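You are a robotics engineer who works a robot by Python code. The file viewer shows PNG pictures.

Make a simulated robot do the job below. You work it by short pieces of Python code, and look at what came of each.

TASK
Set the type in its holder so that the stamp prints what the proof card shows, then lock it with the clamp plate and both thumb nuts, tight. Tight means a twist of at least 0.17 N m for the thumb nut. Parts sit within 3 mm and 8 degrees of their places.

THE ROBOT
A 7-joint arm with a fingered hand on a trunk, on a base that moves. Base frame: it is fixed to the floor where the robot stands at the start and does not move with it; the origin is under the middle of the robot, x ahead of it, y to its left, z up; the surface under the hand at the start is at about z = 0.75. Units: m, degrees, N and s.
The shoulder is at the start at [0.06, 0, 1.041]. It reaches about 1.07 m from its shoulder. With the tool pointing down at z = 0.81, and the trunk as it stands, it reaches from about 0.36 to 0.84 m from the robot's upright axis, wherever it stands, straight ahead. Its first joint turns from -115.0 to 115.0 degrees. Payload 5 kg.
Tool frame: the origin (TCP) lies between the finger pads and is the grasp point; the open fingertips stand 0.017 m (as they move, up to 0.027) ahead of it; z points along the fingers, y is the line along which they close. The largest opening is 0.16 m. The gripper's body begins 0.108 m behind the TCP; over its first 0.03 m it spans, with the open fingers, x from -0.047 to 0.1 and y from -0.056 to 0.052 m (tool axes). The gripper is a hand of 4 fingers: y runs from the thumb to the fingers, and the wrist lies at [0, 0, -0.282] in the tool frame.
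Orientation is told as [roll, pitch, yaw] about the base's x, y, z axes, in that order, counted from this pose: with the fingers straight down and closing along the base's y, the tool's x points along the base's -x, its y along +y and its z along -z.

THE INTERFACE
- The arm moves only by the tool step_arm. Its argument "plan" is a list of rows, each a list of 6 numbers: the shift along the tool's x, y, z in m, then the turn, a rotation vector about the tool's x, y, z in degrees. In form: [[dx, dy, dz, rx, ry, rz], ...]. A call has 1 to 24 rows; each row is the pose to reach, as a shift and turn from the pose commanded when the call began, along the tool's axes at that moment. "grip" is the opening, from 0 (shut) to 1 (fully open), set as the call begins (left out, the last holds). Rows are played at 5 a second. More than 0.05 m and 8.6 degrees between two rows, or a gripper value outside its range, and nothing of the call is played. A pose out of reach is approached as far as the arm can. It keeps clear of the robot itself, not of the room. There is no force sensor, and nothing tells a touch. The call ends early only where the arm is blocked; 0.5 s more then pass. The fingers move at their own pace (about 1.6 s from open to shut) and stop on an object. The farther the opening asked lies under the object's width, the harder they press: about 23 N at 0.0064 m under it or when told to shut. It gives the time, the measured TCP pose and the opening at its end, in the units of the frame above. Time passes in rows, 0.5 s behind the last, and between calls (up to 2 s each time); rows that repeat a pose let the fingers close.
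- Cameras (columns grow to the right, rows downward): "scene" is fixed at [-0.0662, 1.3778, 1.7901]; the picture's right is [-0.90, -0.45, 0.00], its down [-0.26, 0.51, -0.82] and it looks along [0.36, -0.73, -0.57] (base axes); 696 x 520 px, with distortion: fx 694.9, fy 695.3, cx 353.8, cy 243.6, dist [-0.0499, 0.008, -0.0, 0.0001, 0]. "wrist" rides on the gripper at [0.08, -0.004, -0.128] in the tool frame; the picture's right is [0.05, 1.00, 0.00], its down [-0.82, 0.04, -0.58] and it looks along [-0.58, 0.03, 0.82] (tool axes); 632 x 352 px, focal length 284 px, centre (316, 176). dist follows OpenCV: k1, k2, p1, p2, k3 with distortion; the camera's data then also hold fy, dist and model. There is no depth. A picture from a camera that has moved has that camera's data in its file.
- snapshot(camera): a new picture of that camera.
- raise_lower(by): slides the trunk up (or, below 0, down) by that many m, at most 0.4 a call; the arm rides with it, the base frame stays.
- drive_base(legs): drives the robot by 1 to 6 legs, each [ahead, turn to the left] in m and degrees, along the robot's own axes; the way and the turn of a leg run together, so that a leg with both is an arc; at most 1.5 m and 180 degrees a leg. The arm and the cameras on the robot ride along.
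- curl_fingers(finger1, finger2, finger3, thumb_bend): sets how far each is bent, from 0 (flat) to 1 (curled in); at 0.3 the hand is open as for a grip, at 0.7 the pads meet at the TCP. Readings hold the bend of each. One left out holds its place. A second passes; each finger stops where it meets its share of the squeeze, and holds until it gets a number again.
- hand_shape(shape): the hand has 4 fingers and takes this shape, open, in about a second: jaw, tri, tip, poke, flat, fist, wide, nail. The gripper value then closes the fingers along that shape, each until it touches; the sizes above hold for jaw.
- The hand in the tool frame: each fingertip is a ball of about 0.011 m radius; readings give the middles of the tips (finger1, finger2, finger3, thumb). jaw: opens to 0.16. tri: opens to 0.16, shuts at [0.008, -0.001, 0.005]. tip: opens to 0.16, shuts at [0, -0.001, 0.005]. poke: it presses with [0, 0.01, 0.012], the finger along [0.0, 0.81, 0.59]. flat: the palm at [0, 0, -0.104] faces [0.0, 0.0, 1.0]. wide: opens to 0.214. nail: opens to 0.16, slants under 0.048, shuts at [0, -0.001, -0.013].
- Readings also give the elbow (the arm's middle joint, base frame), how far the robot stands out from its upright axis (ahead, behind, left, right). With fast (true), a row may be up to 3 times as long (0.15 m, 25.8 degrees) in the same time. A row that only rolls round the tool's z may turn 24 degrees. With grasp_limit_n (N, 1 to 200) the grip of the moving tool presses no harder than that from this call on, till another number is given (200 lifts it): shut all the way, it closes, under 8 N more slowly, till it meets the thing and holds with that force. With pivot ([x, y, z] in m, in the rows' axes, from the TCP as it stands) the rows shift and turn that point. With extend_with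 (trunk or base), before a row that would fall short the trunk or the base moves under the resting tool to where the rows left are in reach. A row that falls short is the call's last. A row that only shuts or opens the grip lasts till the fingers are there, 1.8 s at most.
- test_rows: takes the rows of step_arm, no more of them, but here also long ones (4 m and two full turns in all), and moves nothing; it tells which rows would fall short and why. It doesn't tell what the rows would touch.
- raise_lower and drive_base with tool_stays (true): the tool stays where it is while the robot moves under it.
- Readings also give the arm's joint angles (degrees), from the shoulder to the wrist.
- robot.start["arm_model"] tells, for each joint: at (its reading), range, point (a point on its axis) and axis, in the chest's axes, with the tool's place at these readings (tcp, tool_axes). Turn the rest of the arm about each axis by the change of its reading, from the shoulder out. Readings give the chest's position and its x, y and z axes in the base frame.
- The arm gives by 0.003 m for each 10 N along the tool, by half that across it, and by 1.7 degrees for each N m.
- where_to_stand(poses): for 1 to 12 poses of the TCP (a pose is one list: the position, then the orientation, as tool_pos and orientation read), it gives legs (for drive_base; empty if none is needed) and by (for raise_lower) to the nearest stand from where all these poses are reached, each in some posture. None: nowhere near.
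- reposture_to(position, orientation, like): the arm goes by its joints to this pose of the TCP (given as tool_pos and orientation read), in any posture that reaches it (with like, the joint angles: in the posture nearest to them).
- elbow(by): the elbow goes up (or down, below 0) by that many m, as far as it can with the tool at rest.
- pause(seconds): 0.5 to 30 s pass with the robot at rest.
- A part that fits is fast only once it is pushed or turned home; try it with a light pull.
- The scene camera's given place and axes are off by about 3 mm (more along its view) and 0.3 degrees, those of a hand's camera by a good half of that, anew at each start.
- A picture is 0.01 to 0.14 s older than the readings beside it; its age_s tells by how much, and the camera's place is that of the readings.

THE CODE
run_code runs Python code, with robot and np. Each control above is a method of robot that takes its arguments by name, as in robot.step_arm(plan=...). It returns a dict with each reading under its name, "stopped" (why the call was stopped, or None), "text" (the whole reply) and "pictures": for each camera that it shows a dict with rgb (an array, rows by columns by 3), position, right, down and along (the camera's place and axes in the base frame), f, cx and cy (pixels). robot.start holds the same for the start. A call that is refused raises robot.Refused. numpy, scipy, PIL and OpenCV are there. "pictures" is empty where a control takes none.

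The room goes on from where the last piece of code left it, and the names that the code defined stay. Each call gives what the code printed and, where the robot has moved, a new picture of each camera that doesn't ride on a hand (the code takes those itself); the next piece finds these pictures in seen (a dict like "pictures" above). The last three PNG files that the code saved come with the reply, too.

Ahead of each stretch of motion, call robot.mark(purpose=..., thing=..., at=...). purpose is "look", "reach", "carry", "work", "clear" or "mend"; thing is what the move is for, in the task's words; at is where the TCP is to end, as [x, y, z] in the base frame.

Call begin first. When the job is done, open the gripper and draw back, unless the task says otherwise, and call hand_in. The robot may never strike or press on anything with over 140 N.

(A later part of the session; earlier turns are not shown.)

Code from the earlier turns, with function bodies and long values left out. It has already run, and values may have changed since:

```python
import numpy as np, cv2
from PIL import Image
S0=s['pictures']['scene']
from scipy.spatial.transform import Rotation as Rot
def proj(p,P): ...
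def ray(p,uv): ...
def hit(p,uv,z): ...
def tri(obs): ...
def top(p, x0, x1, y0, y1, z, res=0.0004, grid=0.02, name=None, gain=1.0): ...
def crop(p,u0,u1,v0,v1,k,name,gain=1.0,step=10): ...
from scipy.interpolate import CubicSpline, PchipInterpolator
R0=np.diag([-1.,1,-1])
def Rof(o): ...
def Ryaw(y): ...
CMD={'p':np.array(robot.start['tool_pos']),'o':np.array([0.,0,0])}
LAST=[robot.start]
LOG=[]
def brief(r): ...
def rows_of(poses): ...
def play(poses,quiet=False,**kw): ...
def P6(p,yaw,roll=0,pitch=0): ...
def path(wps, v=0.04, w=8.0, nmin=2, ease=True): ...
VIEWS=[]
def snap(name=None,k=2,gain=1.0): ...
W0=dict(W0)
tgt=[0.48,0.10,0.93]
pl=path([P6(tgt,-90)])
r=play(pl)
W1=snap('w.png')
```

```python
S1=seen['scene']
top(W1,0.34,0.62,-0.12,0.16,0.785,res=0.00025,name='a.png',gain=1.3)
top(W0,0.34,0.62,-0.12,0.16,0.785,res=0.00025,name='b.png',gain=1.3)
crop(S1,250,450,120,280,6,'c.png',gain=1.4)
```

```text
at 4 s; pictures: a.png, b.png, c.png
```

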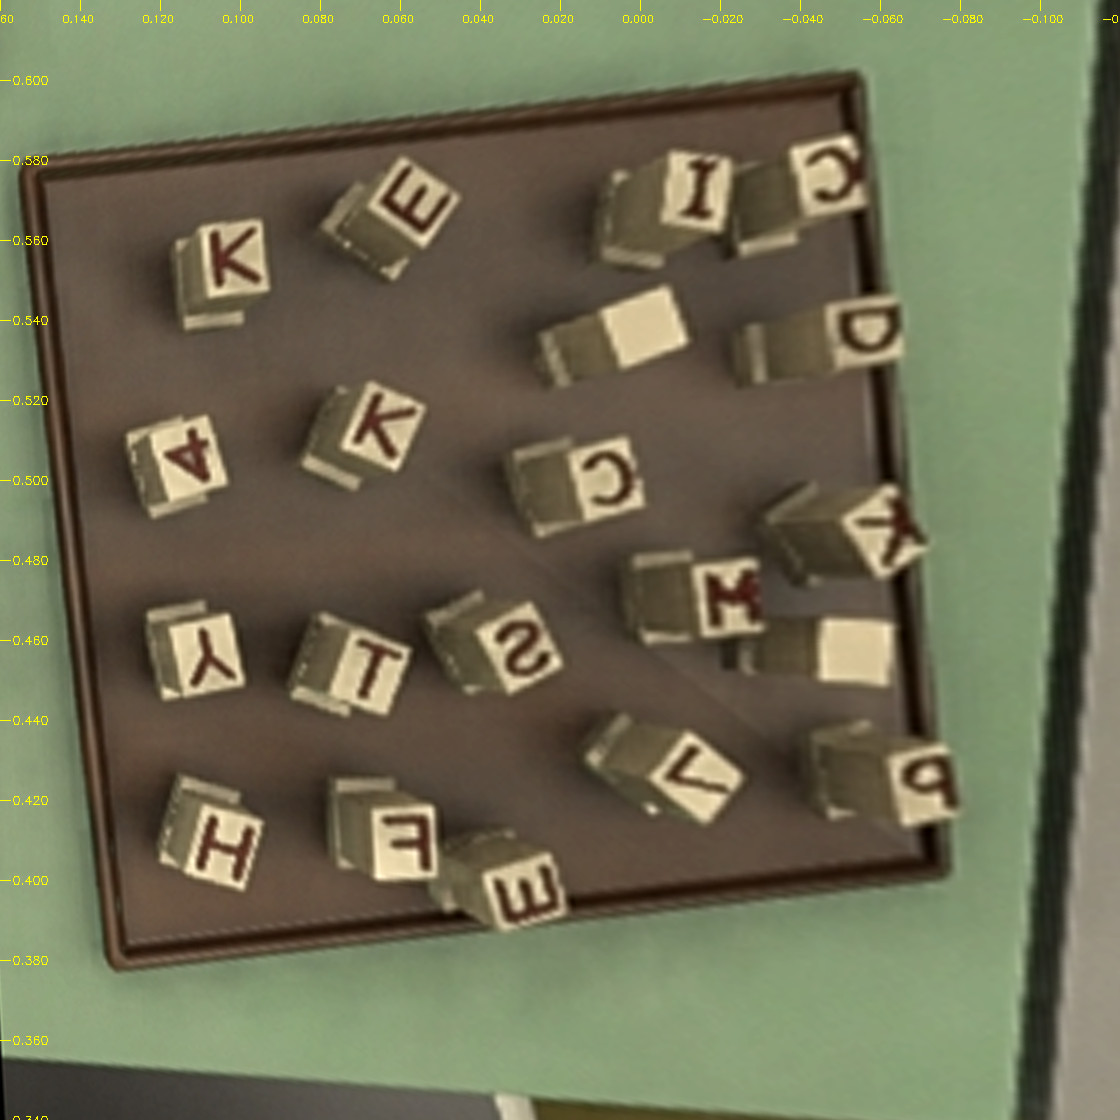

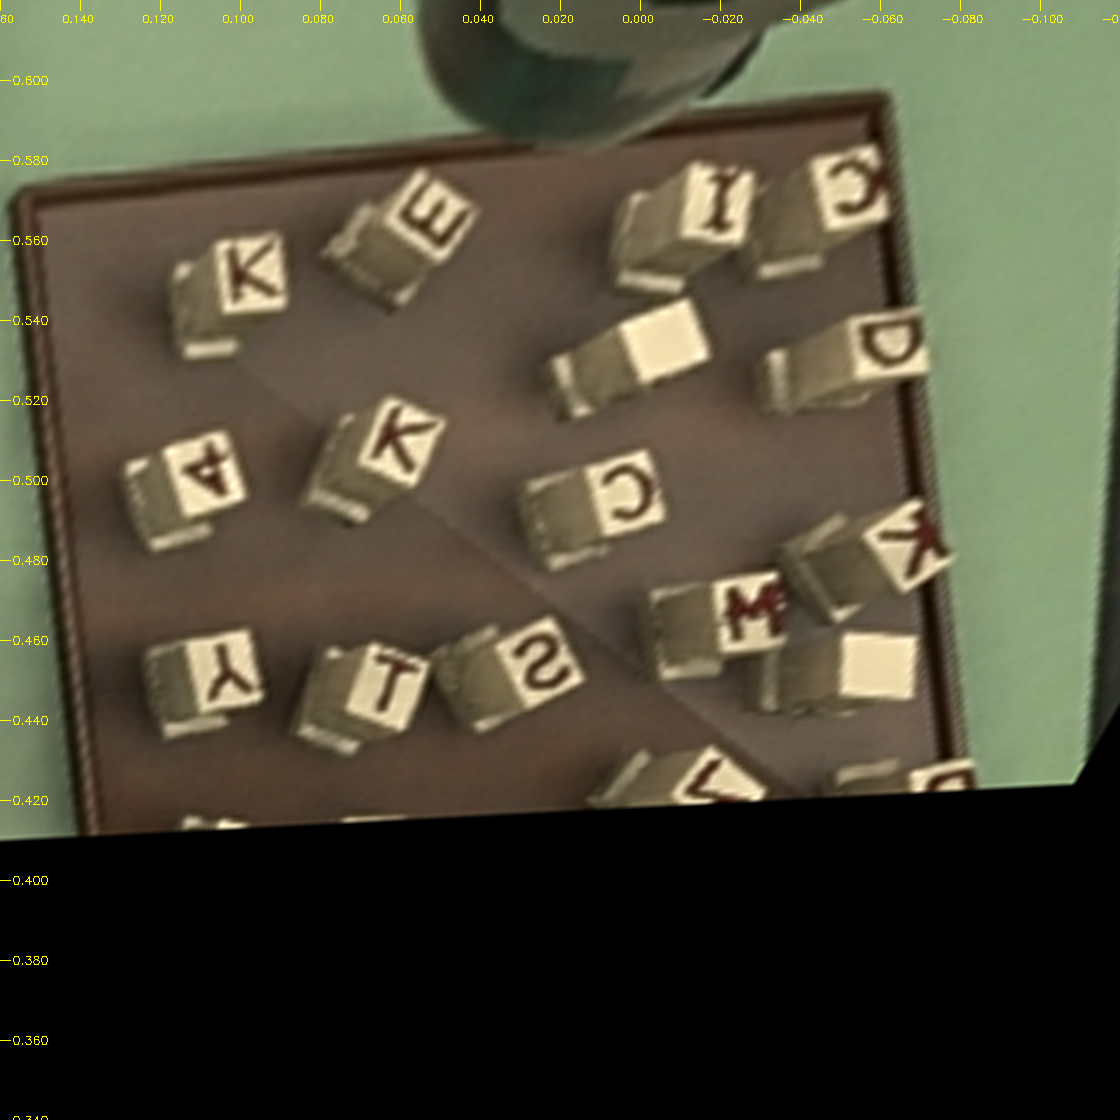

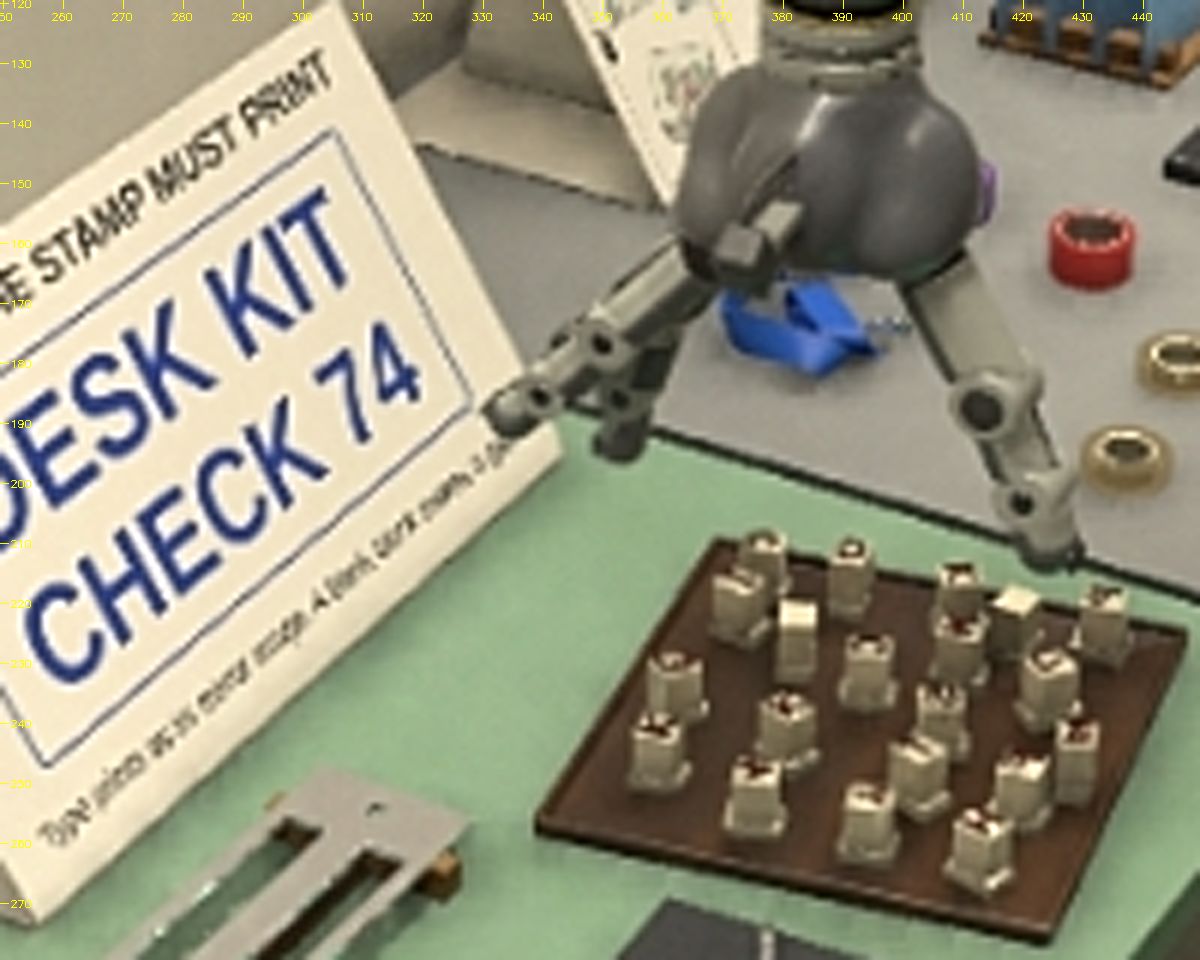

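```python
from scipy.optimize import least_squares
from scipy.ndimage import map_coordinates, gaussian_filter
init={'K1':(235,258,185),'E1':(415,200,230),'I':(698,190,-8),'C1':(828,175,10),'B1':(645,325,108),'D':(865,330,95),'4':(190,460,195),'K2':(383,428,152),'C2':(606,478,13),'K3':(885,530,30),'M':(728,598,4),'B2':(855,652,88),'Y':(210,652,190),'T':(372,675,-18),'S':(520,648,25),'7':(700,778,50),'P':(925,782,10),'H':(225,850,-17),'F':(403,842,0),'E2':(525,892,-75)}
PC={k:np.array([0.62-r*0.00025,0.16-c*0.00025,a],float) for k,(c,r,a) in init.items()}
def camR(p): return np.stack([p['right'],p['down'],p['along']],1)
def orth(M):
    U,_,Vt=np.linalg.svd(M);return U@Vt
for p in VIEWS:
    Rt=Rof(p['ori']);print(np.round(Rt.T@(p['position']-p['tool_pos']),4),np.round(Rt.T@camR(p),4).tolist())
def adj(p,m,e=np.zeros(6)):
    # m: mount correction (mm, deg) in camera axes; e: view correction (mm, deg), base axes about the TCP
    Rc=orth(camR(p));pos=p['position']+Rc@m[:3]*1e-3;Rc=Rc@Rot.from_rotvec(m[3:6],degrees=True).as_matrix()
    Re=Rot.from_rotvec(e[3:],degrees=True).as_matrix()
    pos=p['tool_pos']+Re@(pos-p['tool_pos'])+e[:3]*1e-3;Rc=Re@Rc
    q=dict(p);q.update(position=pos,right=Rc[:,0],down=Rc[:,1],along=Rc[:,2]);return q
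def rect(x,y,a,L,Wd,z):
    c,s=np.cos(np.radians(a)),np.sin(np.radians(a));u=np.array([c,s,0]);v=np.array([-s,c,0]);o=np.array([x,y,z])
    return np.array([o+u*L/2+v*Wd/2,o-u*L/2+v*Wd/2,o-u*L/2-v*Wd/2,o+u*L/2-v*Wd/2])
def lum(p):
    if 'G' not in p: p['G']=gaussian_filter(p['rgb'].astype(float)@np.array([.3,.55,.15]),0.5)
    return p['G']
def edgepts(G,A,B,cen,rng=2.0,n=7,sign=1,lo=0.15,thr=8):
    # points of the edge A-B (pixels); sign=1: brighter on the side of cen
    t=(B-A)/np.linalg.norm(B-A);nn=np.array([-t[1],t[0]])
    if nn@((A+B)/2-cen)<0: nn=-nn
    out=[];ss=np.arange(-rng,rng+1e-6,0.1)
    for f in np.linspace(lo,1-lo,n):
        c=A+(B-A)*f
        if not(3<c[0]<G.shape[1]-4 and 3<c[1]<G.shape[0]-4): continue
        q=c+ss[:,None]*nn
        g=map_coordinates(G,[(q-0.5*nn)[:,1],(q-0.5*nn)[:,0]],order=3,prefilter=False,mode='nearest')-map_coordinates(G,[(q+0.5*nn)[:,1],(q+0.5*nn)[:,0]],order=3,prefilter=False,mode='nearest')
        g=g*sign if sign else np.abs(g)
        i=np.argmax(g)
        if 0<i<len(ss)-1 and g[i]>thr: out.append(q[i])
    return np.array(out).reshape(-1,2)
def linedist(A,B,pts):
    t=(B-A)/np.linalg.norm(B-A);return (pts-A)@np.array([-t[1],t[0]])
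def fit_top(p,x,y,a,z,L,Wd,rngs=(2.5,1.5,1.0),free_size=False):
    G=lum(p);v=np.array([x*1e3,y*1e3,a,L*1e3,Wd*1e3]);v0=v.copy()
    for rng in rngs:
        C=proj(p,rect(v[0]/1e3,v[1]/1e3,v[2],v[3]/1e3,v[4]/1e3,z));cen=C.mean(0)
        E=[edgepts(G,C[i],C[(i+1)%4],cen,rng) for i in range(4)]
        def res(v):
            C=proj(p,rect(v[0]/1e3,v[1]/1e3,v[2],v[3]/1e3,v[4]/1e3,z))
            return np.concatenate([linedist(C[i],C[(i+1)%4],E[i]) for i in range(4)]+[(v[3:]-v0[3:])*(0.05 if free_size else 1.0),(v[:3]-v0[:3])*0.01])
        r=least_squares(res,v,loss='soft_l1',f_scale=0.3);v=r.x
    return np.r_[v[:2]/1e3,v[2],v[3:]/1e3],E,np.sqrt(np.mean(r.fun**2))
F1={};F0={}
for k,v in PC.items():
    F1[k]=fit_top(W1,*v,0.785,0.018,0.016,free_size=True)
    print(k,np.round(F1[k][0],4),[len(e) for e in F1[k][1]],round(F1[k][2],2))
init0={'K1':(250,272),'E1':(438,212),'I':(718,203),'C1':(848,188),'B1':(665,342),'D':(888,345),'4':(203,472),'K2':(402,438),'C2':(626,492),'K3':(906,545),'M':(747,612),'B2':(880,666),'Y':(223,670),'T':(390,688),'S':(540,660)}
for k,(c,r) in init0.items():
    F0[k]=fit_top(W0,0.62-r*0.00025,0.16-c*0.00025,F1[k][0][2],0.785,0.018,0.016,rngs=(1.5,1.2,1.0),free_size=True)
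    print(k,np.round(F0[k][0],4),np.round(F0[k][0]-F1[k][0],4)[:3],[len(e) for e in F0[k][1]],round(F0[k][2],2))
```

```text
[ 0.0816 -0.0032 -0.1281] [[0.0525, -0.8146, -0.5777], [0.9987, 0.0427, 0.0305], [-0.0003, -0.5784, 0.8157]]
[ 0.0815 -0.0044 -0.1289] [[0.0515, -0.8165, -0.5749], [0.9987, 0.0422, 0.0296], [0.0002, -0.5758, 0.8177]]
K1 [5.555000e-01 1.016000e-01 1.858009e+02 1.810000e-02 1.560000e-02] [7, 7, 7, 7] 0.12
E1 [5.697000e-01 5.680000e-02 2.345868e+02 1.840000e-02 1.600000e-02] [7, 7, 7, 7] 0.1
I [ 0.5724 -0.0141 -7.6204  0.0187  0.0157] [7, 7, 7, 7] 0.14
C1 [ 0.576  -0.047  11.2381  0.0182  0.016 ] [7, 7, 4, 7] 0.12
B1 [ 5.384000e-01 -1.100000e-03  1.104432e+02  1.810000e-02  1.560000e-02] [7, 7, 7, 7] 0.07
D [ 5.37000e-01 -5.42000e-02  9.88748e+01  1.47000e-02  1.66000e-02] [7, 4, 7, 7] 0.21
4 [5.062000e-01 1.132000e-01 1.964382e+02 1.930000e-02 1.560000e-02] [7, 5, 7, 7] 0.25
K2 [5.135000e-01 6.430000e-02 1.567075e+02 1.810000e-02 1.580000e-02] [7, 7, 7, 7] 0.08
C2 [5.00400e-01 8.40000e-03 1.56862e+01 1.81000e-02 1.61000e-02] [7, 7, 7, 7] 0.15
K3 [ 4.85900e-01 -5.99000e-02  3.48865e+01  1.86000e-02  1.21000e-02] [7, 7, 5, 7] 0.12
M [ 0.4703 -0.0198  8.9843  0.0182  0.0118] [7, 7, 6, 7] 0.18
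B2 [ 4.57300e-01 -5.40000e-02  8.67661e+01  1.87000e-02  1.56000e-02] [7, 7, 7, 7] 0.18
Y [4.562000e-01 1.084000e-01 1.921033e+02 1.800000e-02 1.560000e-02] [7, 7, 7, 7] 0.08
T [ 4.52400e-01  6.77000e-02 -2.14467e+01  1.82000e-02  1.57000e-02] [7, 7, 7, 7] 0.11
S [4.58100e-01 3.00000e-02 2.70992e+01 1.84000e-02 1.58000e-02] [7, 7, 7, 7] 0.09
7 [ 4.25700e-01 -1.41000e-02  5.08108e+01  1.86000e-02  1.59000e-02] [7, 7, 7, 7] 0.09
P [ 0.4239 -0.0709 13.9139  0.0186  0.0157] [7, 7, 1, 7] 0.12
H [  0.4083   0.1041 -15.1317   0.0181   0.016 ] [7, 7, 7, 7] 0.09
F [0.4094 0.0588 3.0891 0.0183 0.016 ] [7, 7, 7, 7] 0.07
E2 [ 3.96800e-01  2.87000e-02 -7.33049e+01  1.87000e-02  1.61000e-02] [7, 7, 6, 7] 0.13
K1 [5.515000e-01 9.750000e-02 1.861069e+02 1.850000e-02 1.670000e-02] [-0.004  -0.0041  0.306 ] [7, 7, 7, 7] 0.1
E1 [5.659000e-01 5.250000e-02 2.342646e+02 1.940000e-02 1.700000e-02] [-0.0037 -0.0043 -0.3222] [7, 7, 7, 7] 0.12
I [ 0.569  -0.0192 -7.971   0.0187  0.016 ] [-0.0034 -0.005  -0.3506] [7, 7, 7, 7] 0.15
C1 [ 0.573  -0.0525 12.3947  0.0189  0.0167] [-0.0031 -0.0055  1.1566] [7, 7, 5, 7] 0.13
B1 [ 5.349000e-01 -6.100000e-03  1.102051e+02  1.860000e-02  1.600000e-02] [-0.0035 -0.005  -0.2381] [7, 7, 7, 7] 0.06
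D [ 5.3410e-01 -6.1800e-02  9.8126e+01  1.9000e-02  1.6400e-02] [-0.0029 -0.0076 -0.7487] [7, 3, 7, 7] 0.12
4 [5.017000e-01 1.088000e-01 1.973432e+02 1.830000e-02 1.620000e-02] [-0.0045 -0.0044  0.905 ] [7, 7, 7, 7] 0.1
K2 [5.097000e-01 6.000000e-02 1.563396e+02 1.860000e-02 1.610000e-02] [-0.0038 -0.0043 -0.3679] [7, 7, 7, 7] 0.13
C2 [4.96800e-01 3.50000e-03 1.60755e+01 1.83000e-02 1.66000e-02] [-0.0036 -0.0049  0.3894] [7, 7, 6, 7] 0.14
K3 [ 4.83500e-01 -6.72000e-02  3.38083e+01  1.84000e-02  1.59000e-02] [-0.0024 -0.0072 -1.0782] [7, 7, 1, 7] 0.08
M [ 0.4669 -0.0274  7.2881  0.0186  0.0173] [-0.0034 -0.0075 -1.6962] [7, 7, 4, 7] 0.21
B2 [ 4.53600e-01 -5.95000e-02  8.61855e+01  1.85000e-02  1.57000e-02] [-0.0037 -0.0055 -0.5805] [7, 7, 7, 7] 0.1
Y [4.523000e-01 1.041000e-01 1.910888e+02 1.820000e-02 1.610000e-02] [-0.0038 -0.0043 -1.0145] [7, 7, 7, 7] 0.13
T [ 4.48600e-01  6.31000e-02 -2.03187e+01  1.88000e-02  1.60000e-02] [-0.0038 -0.0046  1.128 ] [7, 7, 7, 7] 0.1
S [4.54500e-01 2.52000e-02 2.67645e+01 1.84000e-02 1.66000e-02] [-0.0036 -0.0048 -0.3347] [7, 7, 7, 7] 0.12
at 4 s; pictures: none, as the robot has not moved
```

```python
for k in F1: PC[k]=F1[k][0][:3].copy()
PC['D']=np.array([0.537,-0.0562,98.5]);PC['K3']=np.array([0.4865,-0.0617,34.5]);PC['M']=np.array([0.4705,-0.022,8.]);PC['4']=np.array([0.506,0.1132,196.8])
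tgt=[0.536,-0.058,0.835]
pl=path([P6([0.52,-0.02,0.885],-20),P6(tgt,8.5)])
print(len(pl),robot.test_rows(plan=rows_of(pl))['text'])
robot.mark(purpose='reach',thing='type D',at=[0.536,-0.058,0.785])
r=play(pl,grip=0.19)
print(r['text'])
sn=robot.snapshot(camera='wrist');print({k:v for k,v in sn.items() if k!='pictures'})
W2=snap('w.png',gain=1.2)
Rt=Rof(W2['ori']);print(np.round(Rt.T@(W2['position']-W2['tool_pos']),4),np.round(Rt.T@camR(W2),4).tolist())
S=robot.snapshot(camera='scene')['pictures']['scene']
crop(S,320,460,120,280,7,'c.png',gain=1.4)
```

```text
14 every row is in reach
fingertips at the last pose, as now bent (base frame): [[0.488, 0.059, 0.847], [0.523, 0.031, 0.828], [0.548, 0.068, 0.847], [0.55, -0.15, 0.83]]
t 7.3 pos [0.5373, -0.0589, 0.8326] ori [0.0, 0.1, 8.6] open 0.0293 stop None | cmd [ 0.536 -0.058  0.835] [0.  0.  8.5]
   tips [[0.0299, 0.1236, -0.0148], [0.0001, 0.0239, 0.0067], [-0.0296, 0.124, -0.0138], [-0.0002, -0.0268, 0.0043]] J [15.4, 23.5, 9.6, 114.8, -18.5, 49.2, -114.0]
t: 7.3
tool_pos: [0.5373, -0.0589, 0.8326]
orientation: [0.0, 0.1, 8.6]
opening: 0.0293
shape: tip
bend: [0.02, 0.63, 0.02, 0.62]
fingertips: [[0.0299, 0.1236, -0.0148], [0.0001, 0.0239, 0.0067], [-0.0296, 0.124, -0.0138], [-0.0002, -0.0268, 0.0043]]
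joint angles: [15.4, 23.5, 9.6, 114.8, -18.5, 49.2, -114.0]
elbow: [0.2451, -0.046, 1.3819]
joints allow a turn about the tool's z of: [360.0, -90.0]
trunk travel left (down, up): [-0.65, 0.34]
robot x, y, heading: [0.0004, -0.0013, 0.1]
stands out: [0.593, 0.302, 0.345, 0.345]
chest position: [-0.0006, -0.0012, 1.0406]
chest axes: [[1.0, 0.0, 0.0002], [0.0, 1.0, 0.0], [-0.0002, 0.0, 1.0]]
{'stopped': None, 'text': 'taken', 'taken': ''}
[ 0.0819 -0.0034 -0.1287] [[0.0541, -0.8147, -0.5773], [0.9985, 0.0429, 0.0329], [-0.0021, -0.5782, 0.8159]]
at 7 s; pictures: scene, w.png, c.png
```

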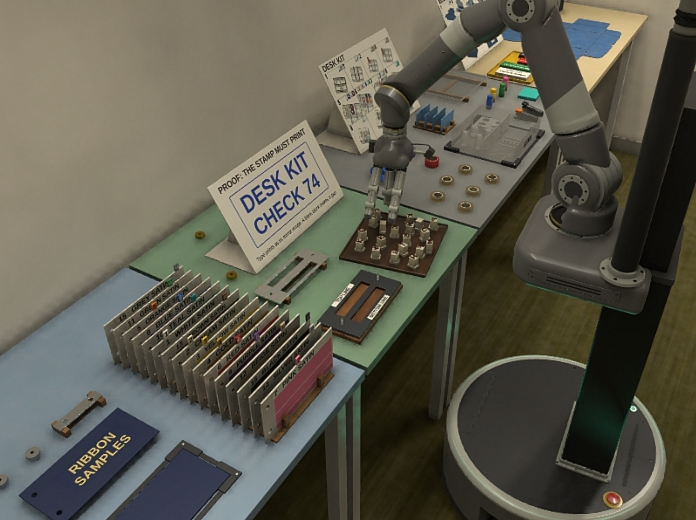

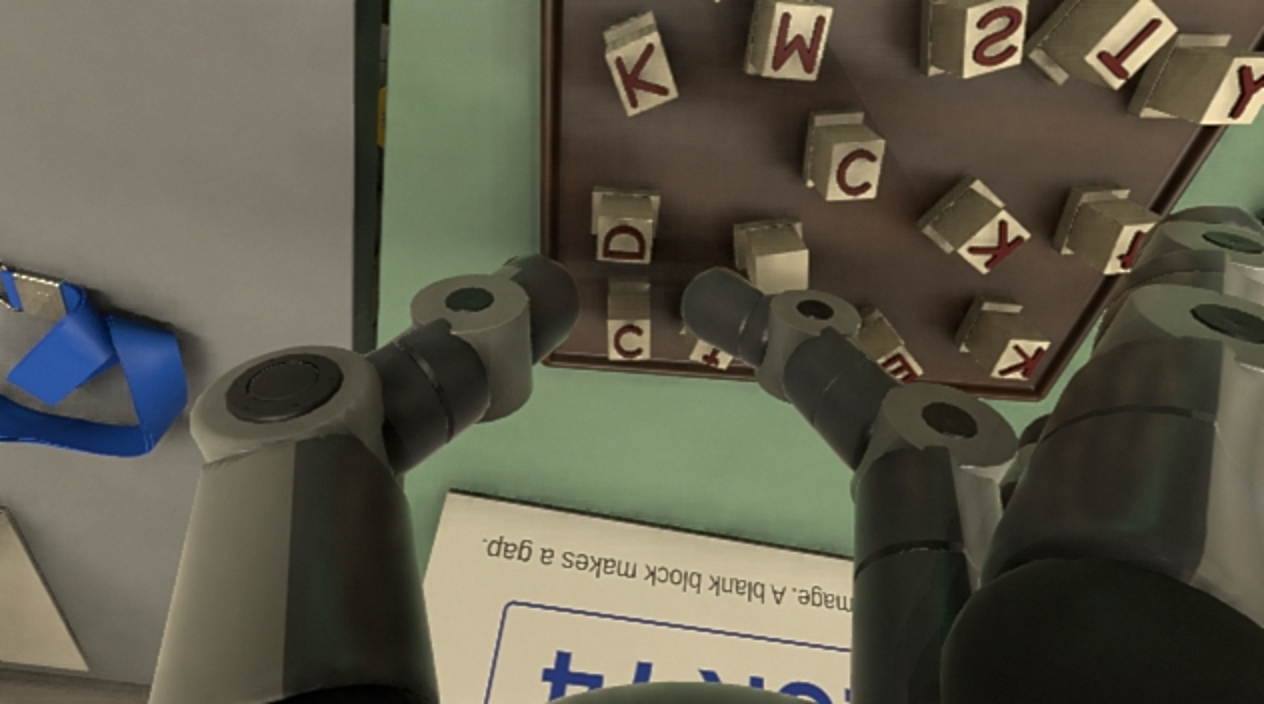

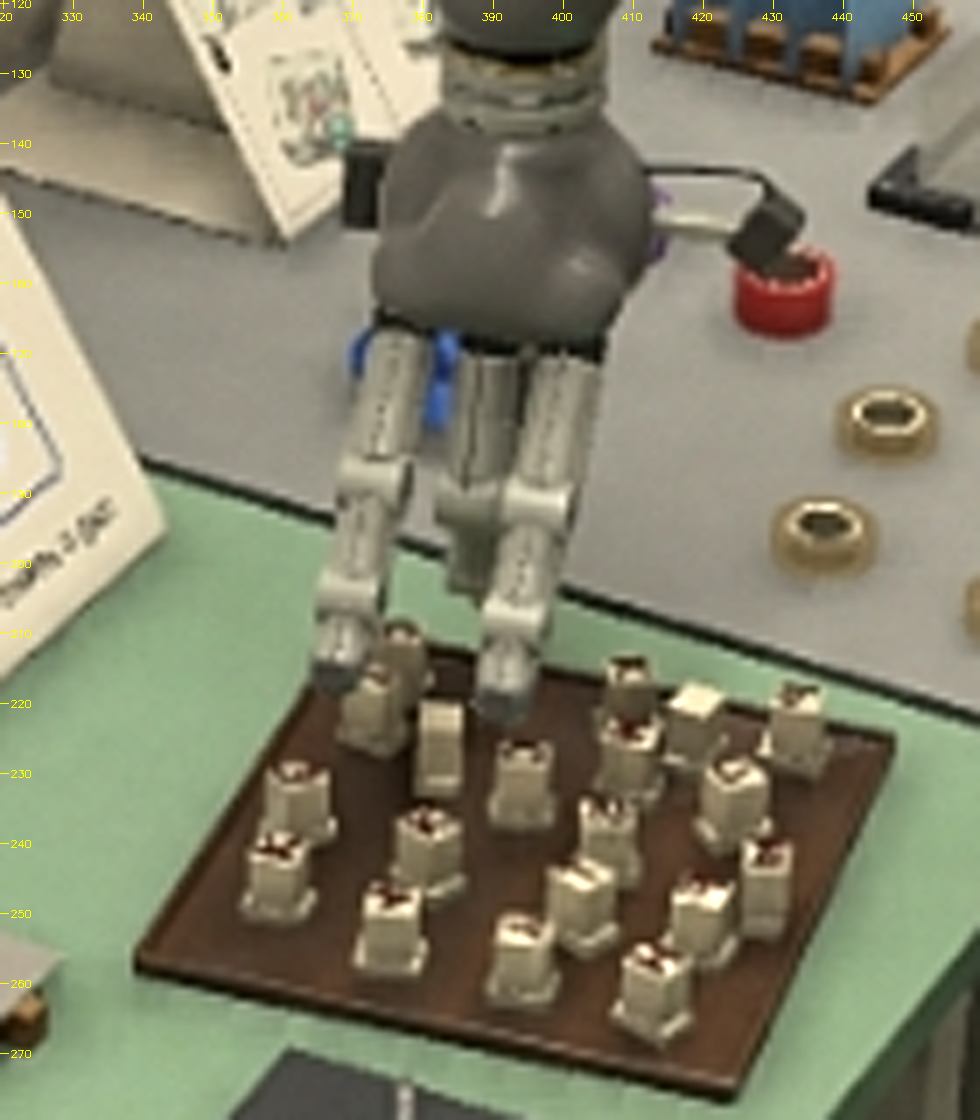

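```python
Rm=orth(np.array([[0.0525,-0.8146,-0.5777],[0.9987,0.0427,0.0305],[-0.0003,-0.5784,0.8157]]));tm=np.array([0.0816,-0.0036,-0.1285])
CT={'position':tm,'right':Rm[:,0],'down':Rm[:,1],'along':Rm[:,2],'f':284.4,'cx':316.,'cy':176.}
def hitx(p,uv,x):
    r=ray(p,uv);return p['position']+r*(x-p['position'][0])/r[0]
for nm,uv,x in [('th dip',(235,150),0.015),('th pip',(142,193),0.018),('f dip',(407,154.5),0.013),('f pip',(475,210),0.015)]:
    print(nm,np.round(hitx(CT,uv,x),4))
print(proj(CT,W2['tips'][[1,3]]))
crop(W2,190,450,70,200,5,'a.png',gain=1.5)
top(W2,0.44,0.62,-0.12,0.12,0.785,res=0.0002,name='b.png',gain=1.3)
```

```text
th dip [ 0.015  -0.0367 -0.0168]
th pip [ 0.018  -0.0594 -0.053 ]
f dip [ 0.013   0.0441 -0.0104]
f pip [ 0.015   0.0577 -0.0515]
[[357.62077397 156.86536664]
 [265.51243286 155.47856219]]
at 7 s; pictures: a.png, b.png
```

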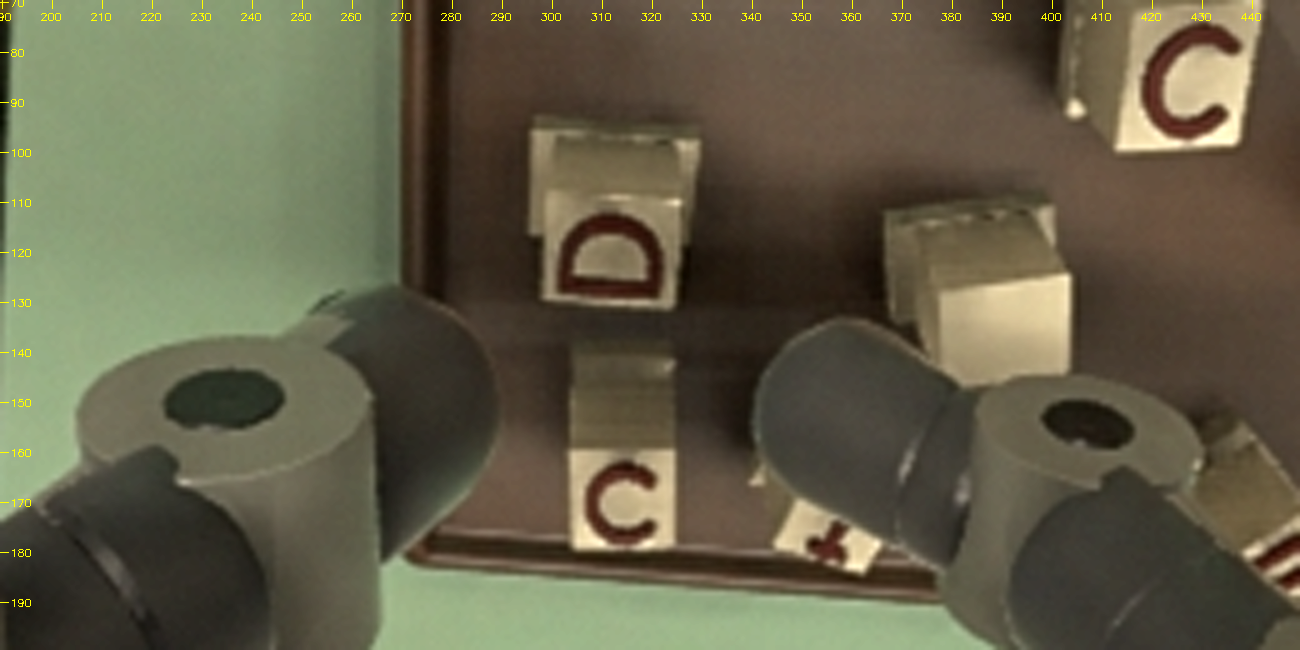

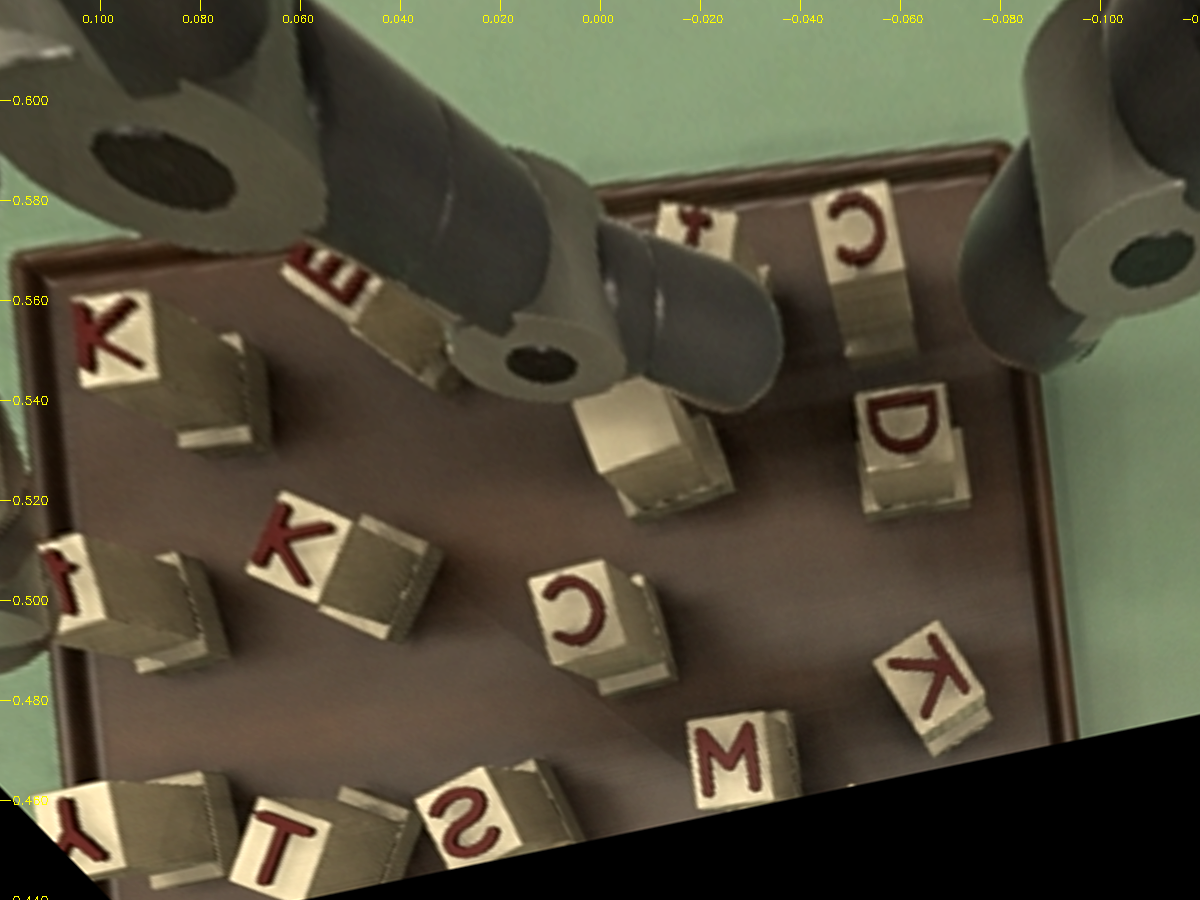

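```python
init2={'D':(903,427),'C1':(857,232),'C2':(577,616),'K2':(300,547),'K1':(117,338),'K3':(922,672),'M':(728,762),'S':(468,820)}
F2={}
for k,(c,r) in init2.items():
    F2[k]=fit_top(W2,0.62-r*0.0002,0.12-c*0.0002,PC[k][2],0.785,0.018,0.016,rngs=(2.0,1.2,1.0),free_size=True)
    print(k,np.round(F2[k][0],4).tolist(),np.round(F2[k][0][:3]-PC[k],4),[len(e) for e in F2[k][1]],round(F2[k][2],2))
OBS=[]  # (view index, name, edges)
for vi,F,bad in ((0,F0,['K3','M','D','C1']),(1,F1,['K3','M','D','4','P','C1']),(2,F2,['K1'])):
    for k in F:
        if k not in bad: OBS.append((vi,k,F[k][1]))
MOUNT=np.zeros(6);ZT=0.785;TL,TW=0.018,0.0157
def bundle(OBS,sig_e=(0.4,0.1),verbose=True):
    names=sorted({o[1] for o in OBS});vs=sorted({o[0] for o in OBS})
    x0=np.r_[MOUNT,ZT*1e3,TL*1e3,TW*1e3,0.,np.zeros(6*len(vs)),np.concatenate([[PC[k][0]*1e3,PC[k][1]*1e3,PC[k][2]] for k in names])]
    o=10+6*len(vs)
    def res(x):
        cams={v:adj(VIEWS[v],x[:6],x[10+6*i:16+6*i]) for i,v in enumerate(vs)}
        out=[x[:3]/2.0,x[3:6]/0.25,x[10:o]/np.tile([sig_e[0]]*3+[sig_e[1]]*3,len(vs))]
        for v,k,E in OBS:
            q=x[o+3*names.index(k):][:3]
            C=proj(cams[v],rect(q[0]/1e3,q[1]/1e3,q[2],x[7]/1e3,x[8]/1e3,x[6]/1e3))
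            cen=C.mean(0)
            for i in range(4):
                if len(E[i]):
                    sg=np.sign(linedist(C[i],C[(i+1)%4],cen[None])[0])
                    d=(linedist(C[i],C[(i+1)%4],E[i])*sg+x[9])/0.35
                    out.append(np.sign(d)*np.sqrt(2*(np.sqrt(1+d*d)-1)))
        return np.concatenate(out)
    r=least_squares(res,x0);x=r.x
    cov=np.linalg.inv(r.jac.T@r.jac);sd=np.sqrt(np.diag(cov))
    if verbose:
        print('mount',np.round(x[:6],2),np.round(sd[:6],2),'z,L,W,bias',np.round(x[6:10],2),np.round(sd[6:10],2),'rms',np.sqrt(np.mean(r.fun**2)))
        for i,v in enumerate(vs): print(v,np.round(x[10+6*i:16+6*i],2))
    return x[:6],x[6]/1e3,x[7]/1e3,x[8]/1e3,{k:x[o+3*i:][:3]*[1e-3,1e-3,1] for i,k in enumerate(names)},{v:x[10+6*i:16+6*i] for i,v in enumerate(vs)}
B=bundle(OBS)
for k,v in B[4].items(): print(k,np.round(v,4).tolist())
```

```text
D [0.5347, -0.0608, 98.1044, 0.0181, 0.0161] [-0.0023 -0.0046 -0.3956] [4, 7, 7, 7] 0.16
C1 [0.5737, -0.0514, 11.8435, 0.0182, 0.0156] [-0.0023 -0.0044  0.6053] [7, 7, 7, 7] 0.1
C2 [0.4977, 0.0046, 15.5086, 0.0179, 0.0154] [-0.0027 -0.0037 -0.1775] [7, 7, 7, 7] 0.15
K2 [0.5108, 0.0605, 156.3939, 0.018, 0.016] [-0.0027 -0.0038 -0.3136] [7, 7, 0, 7] 0.06
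K1 [0.5524, 0.0971, 186.3156, 0.018, 0.0155] [-0.0031 -0.0045  0.5147] [7, 7, 1, 7] 0.13
K3 [0.4859, -0.0648, 32.9155, 0.018, 0.0155] [-6.0000e-04 -3.1000e-03 -1.5845e+00] [7, 0, 7, 0] 0.07
M [0.468, -0.0259, 7.334, 0.018, 0.0153] [-0.0025 -0.0039 -0.666 ] [7, 0, 7, 7] 0.08
S [0.4555, 0.0263, 26.6669, 0.018, 0.0154] [-0.0026 -0.0037 -0.4323] [6, 0, 7, 7] 0.11
mount [-1.1   1.7   1.21 -0.25  0.19  0.11] [0.49 1.23 1.66 0.09 0.09 0.12] z,L,W,bias [7.8531e+02 1.7550e+01 1.5080e+01 3.5000e-01] [2.08 0.1  0.09 0.04] rms 0.4145656784714022
0 [ 0.05 -0.01  0.11  0.01 -0.04 -0.04]
1 [-0.06 -0.02 -0.14 -0.01  0.    0.01]
2 [0.01 0.03 0.02 0.03 0.03 0.03]
4 [0.5057, 0.1098, 197.2865]
7 [0.4259, -0.0175, 50.766]
B1 [0.5387, -0.0047, 110.2985]
B2 [0.4574, -0.0576, 86.2628]
C1 [0.5767, -0.0511, 11.8241]
C2 [0.5005, 0.0049, 15.7018]
D [0.5377, -0.0606, 98.7796]
E1 [0.5699, 0.0534, 234.5693]
E2 [0.397, 0.0255, -73.3871]
F [0.4096, 0.0556, 3.0197]
H [0.4085, 0.1009, -15.1674]
I [0.5728, -0.0179, -7.9074]
K1 [0.5556, 0.0983, 185.9283]
K2 [0.5137, 0.061, 156.4941]
K3 [0.4859, -0.0665, 32.9547]
M [0.4708, -0.0257, 7.42]
S [0.4583, 0.0267, 26.8473]
T [0.4525, 0.0644, -21.0553]
Y [0.4563, 0.1052, 191.7356]
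at 7 s; pictures: none, as the robot has not moved
```

```python
MOUNT=B[0].copy();ZT=B[1];TL,TW=B[2],B[3]
for k,v in B[4].items(): PC[k]=v.copy()
PC['P']=PC['P']+[0,-0.0036,0]
def toolcam(m):
    q=dict(CT);q['tool_pos']=np.zeros(3);return adj(q,m)
CTa=toolcam(MOUNT)
im=crop(W2,200,440,110,200,6,None,gain=2.0)
for c,rad in ((W2['tips'][1],0.0105),(W2['tips'][3],0.012)):
    d=c-CTa['position'];D=np.linalg.norm(d);d/=D;e1=np.cross(d,[0,1,0]);e1/=np.linalg.norm(e1);e2=np.cross(d,e1)
    th=np.linspace(0,2*np.pi,40);pts=proj(CTa,c+rad*(np.cos(th)[:,None]*e1+np.sin(th)[:,None]*e2))
    for u,v in pts: cv2.circle(im,(int((u-200+.5)*6),int((v-110+.5)*6)),1,(255,0,0),-1)
Image.fromarray(im).save('a.png')
W0a=adj(W0,MOUNT,B[5][0])
top(W0a,0.39,0.72,0.15,0.42,0.767,res=0.00028,name='b.png',gain=1.2)
crop(W2,290,335,88,138,20,'c.png',gain=1.3,step=5)
```

```text
at 7 s; pictures: a.png, b.png, c.png
```

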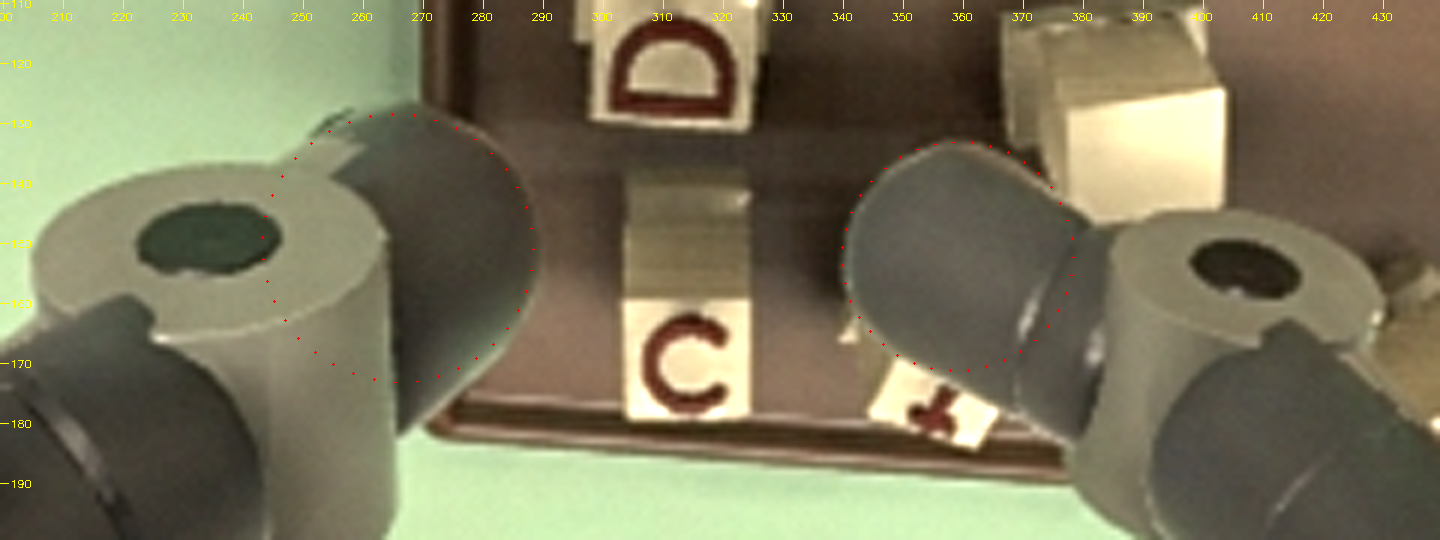

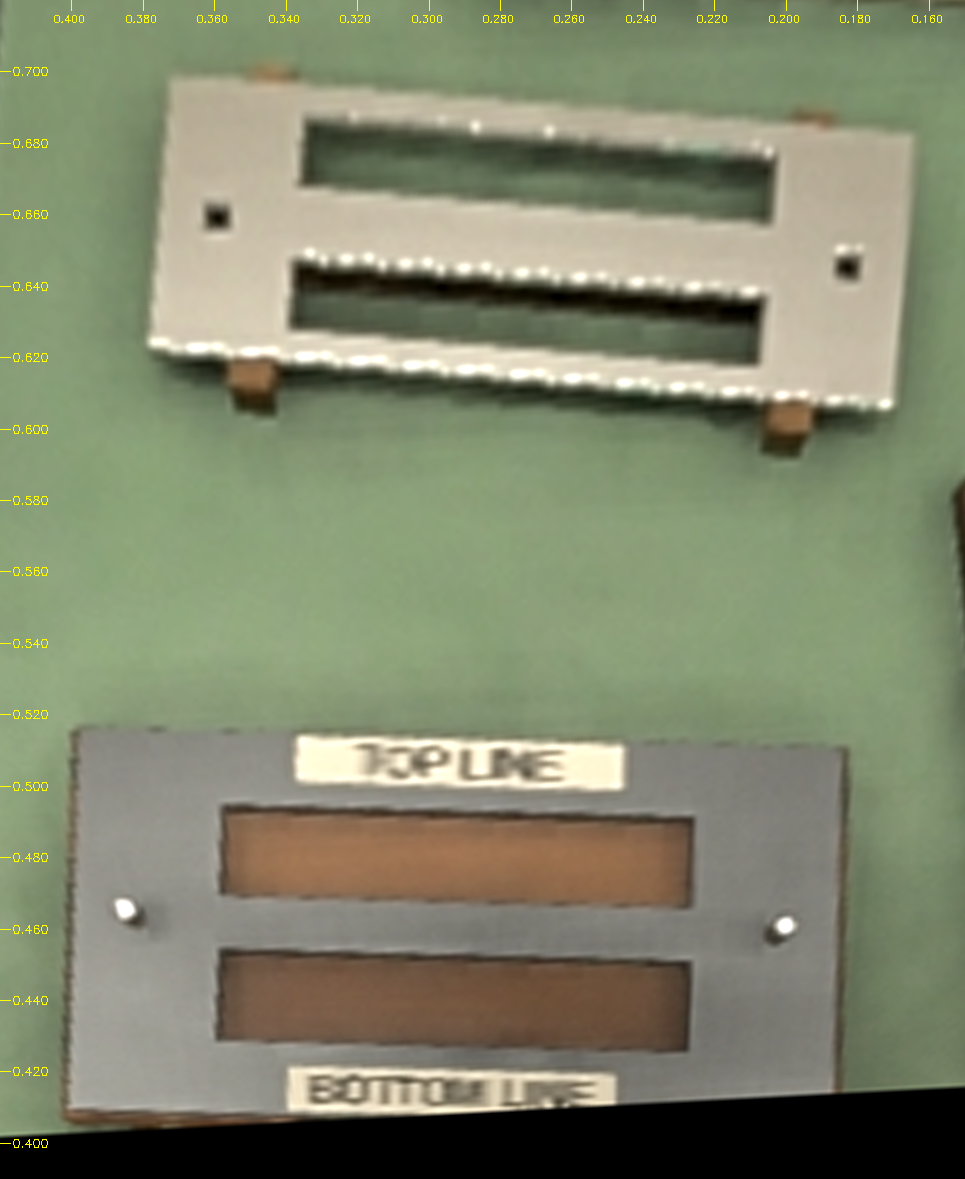

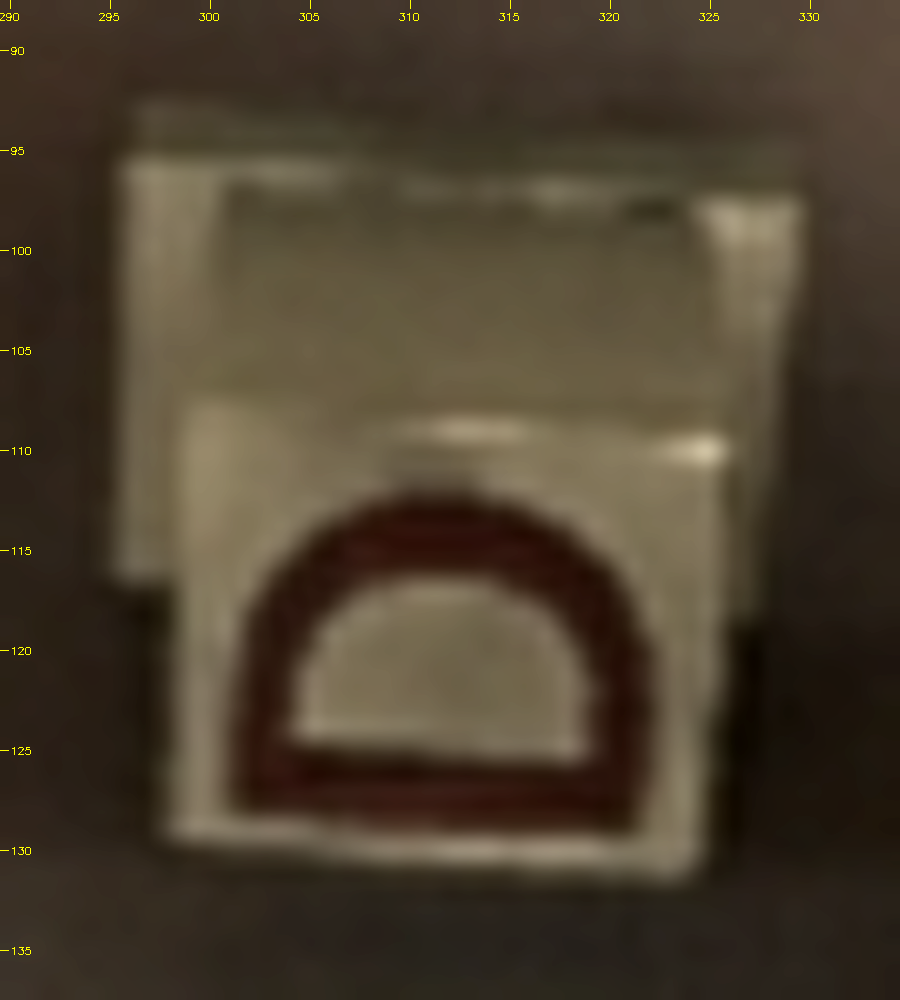

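```python
PIN=np.array([0,-0.0002,0.0055])
def tcp_for(pt,o,off=PIN): return np.asarray(pt)-Rof(o)@off
def err(): return np.array(LAST[0]['tool_pos'])-CMD['p']
def snapa(name=None,**k):
    p=snap(name,**k);return adj(p,MOUNT)
o=[3.5,0,8.6]
g=tcp_for([PC['D'][0],PC['D'][1],ZT-0.005],o)
e=err();print(g,e)
c=g-e*0.7
r=play(path([np.r_[c+[0,0,0.02],o],np.r_[c,o]],v=0.016))
print('to goal',np.round(np.array(r['tool_pos'])-g,4))
W=snapa('w.png',gain=1.3)
crop(W,230,400,100,200,7,'a.png',gain=1.6)
print(proj(W,rect(*PC['D'],TL,TW,ZT)))
```

```text
[ 0.53767304 -0.06071467  0.78580915] [ 0.0013 -0.0009 -0.0024]
t 8.8 pos [0.538, -0.0601, 0.7859] ori [3.5, 0.0, 8.8] open 0.0302 stop None | cmd [ 0.5368 -0.0601  0.7875] [3.5 0.  8.6]
   tips [[0.0299, 0.1236, -0.0148], [-0.0006, 0.0262, 0.0062], [-0.0296, 0.124, -0.0138], [0.0002, -0.0282, 0.0041]] J [18.3, 29.5, 10.9, 114.6, -14.6, 43.6, -116.2]
to goal [0.0003 0.0006 0.0001]
[[333.37042145 141.66642516]
 [299.07554905 141.17170174]
 [298.60802805 165.96008561]
 [330.97031379 166.19645202]]
at 9 s; pictures: scene, w.png, a.png
```

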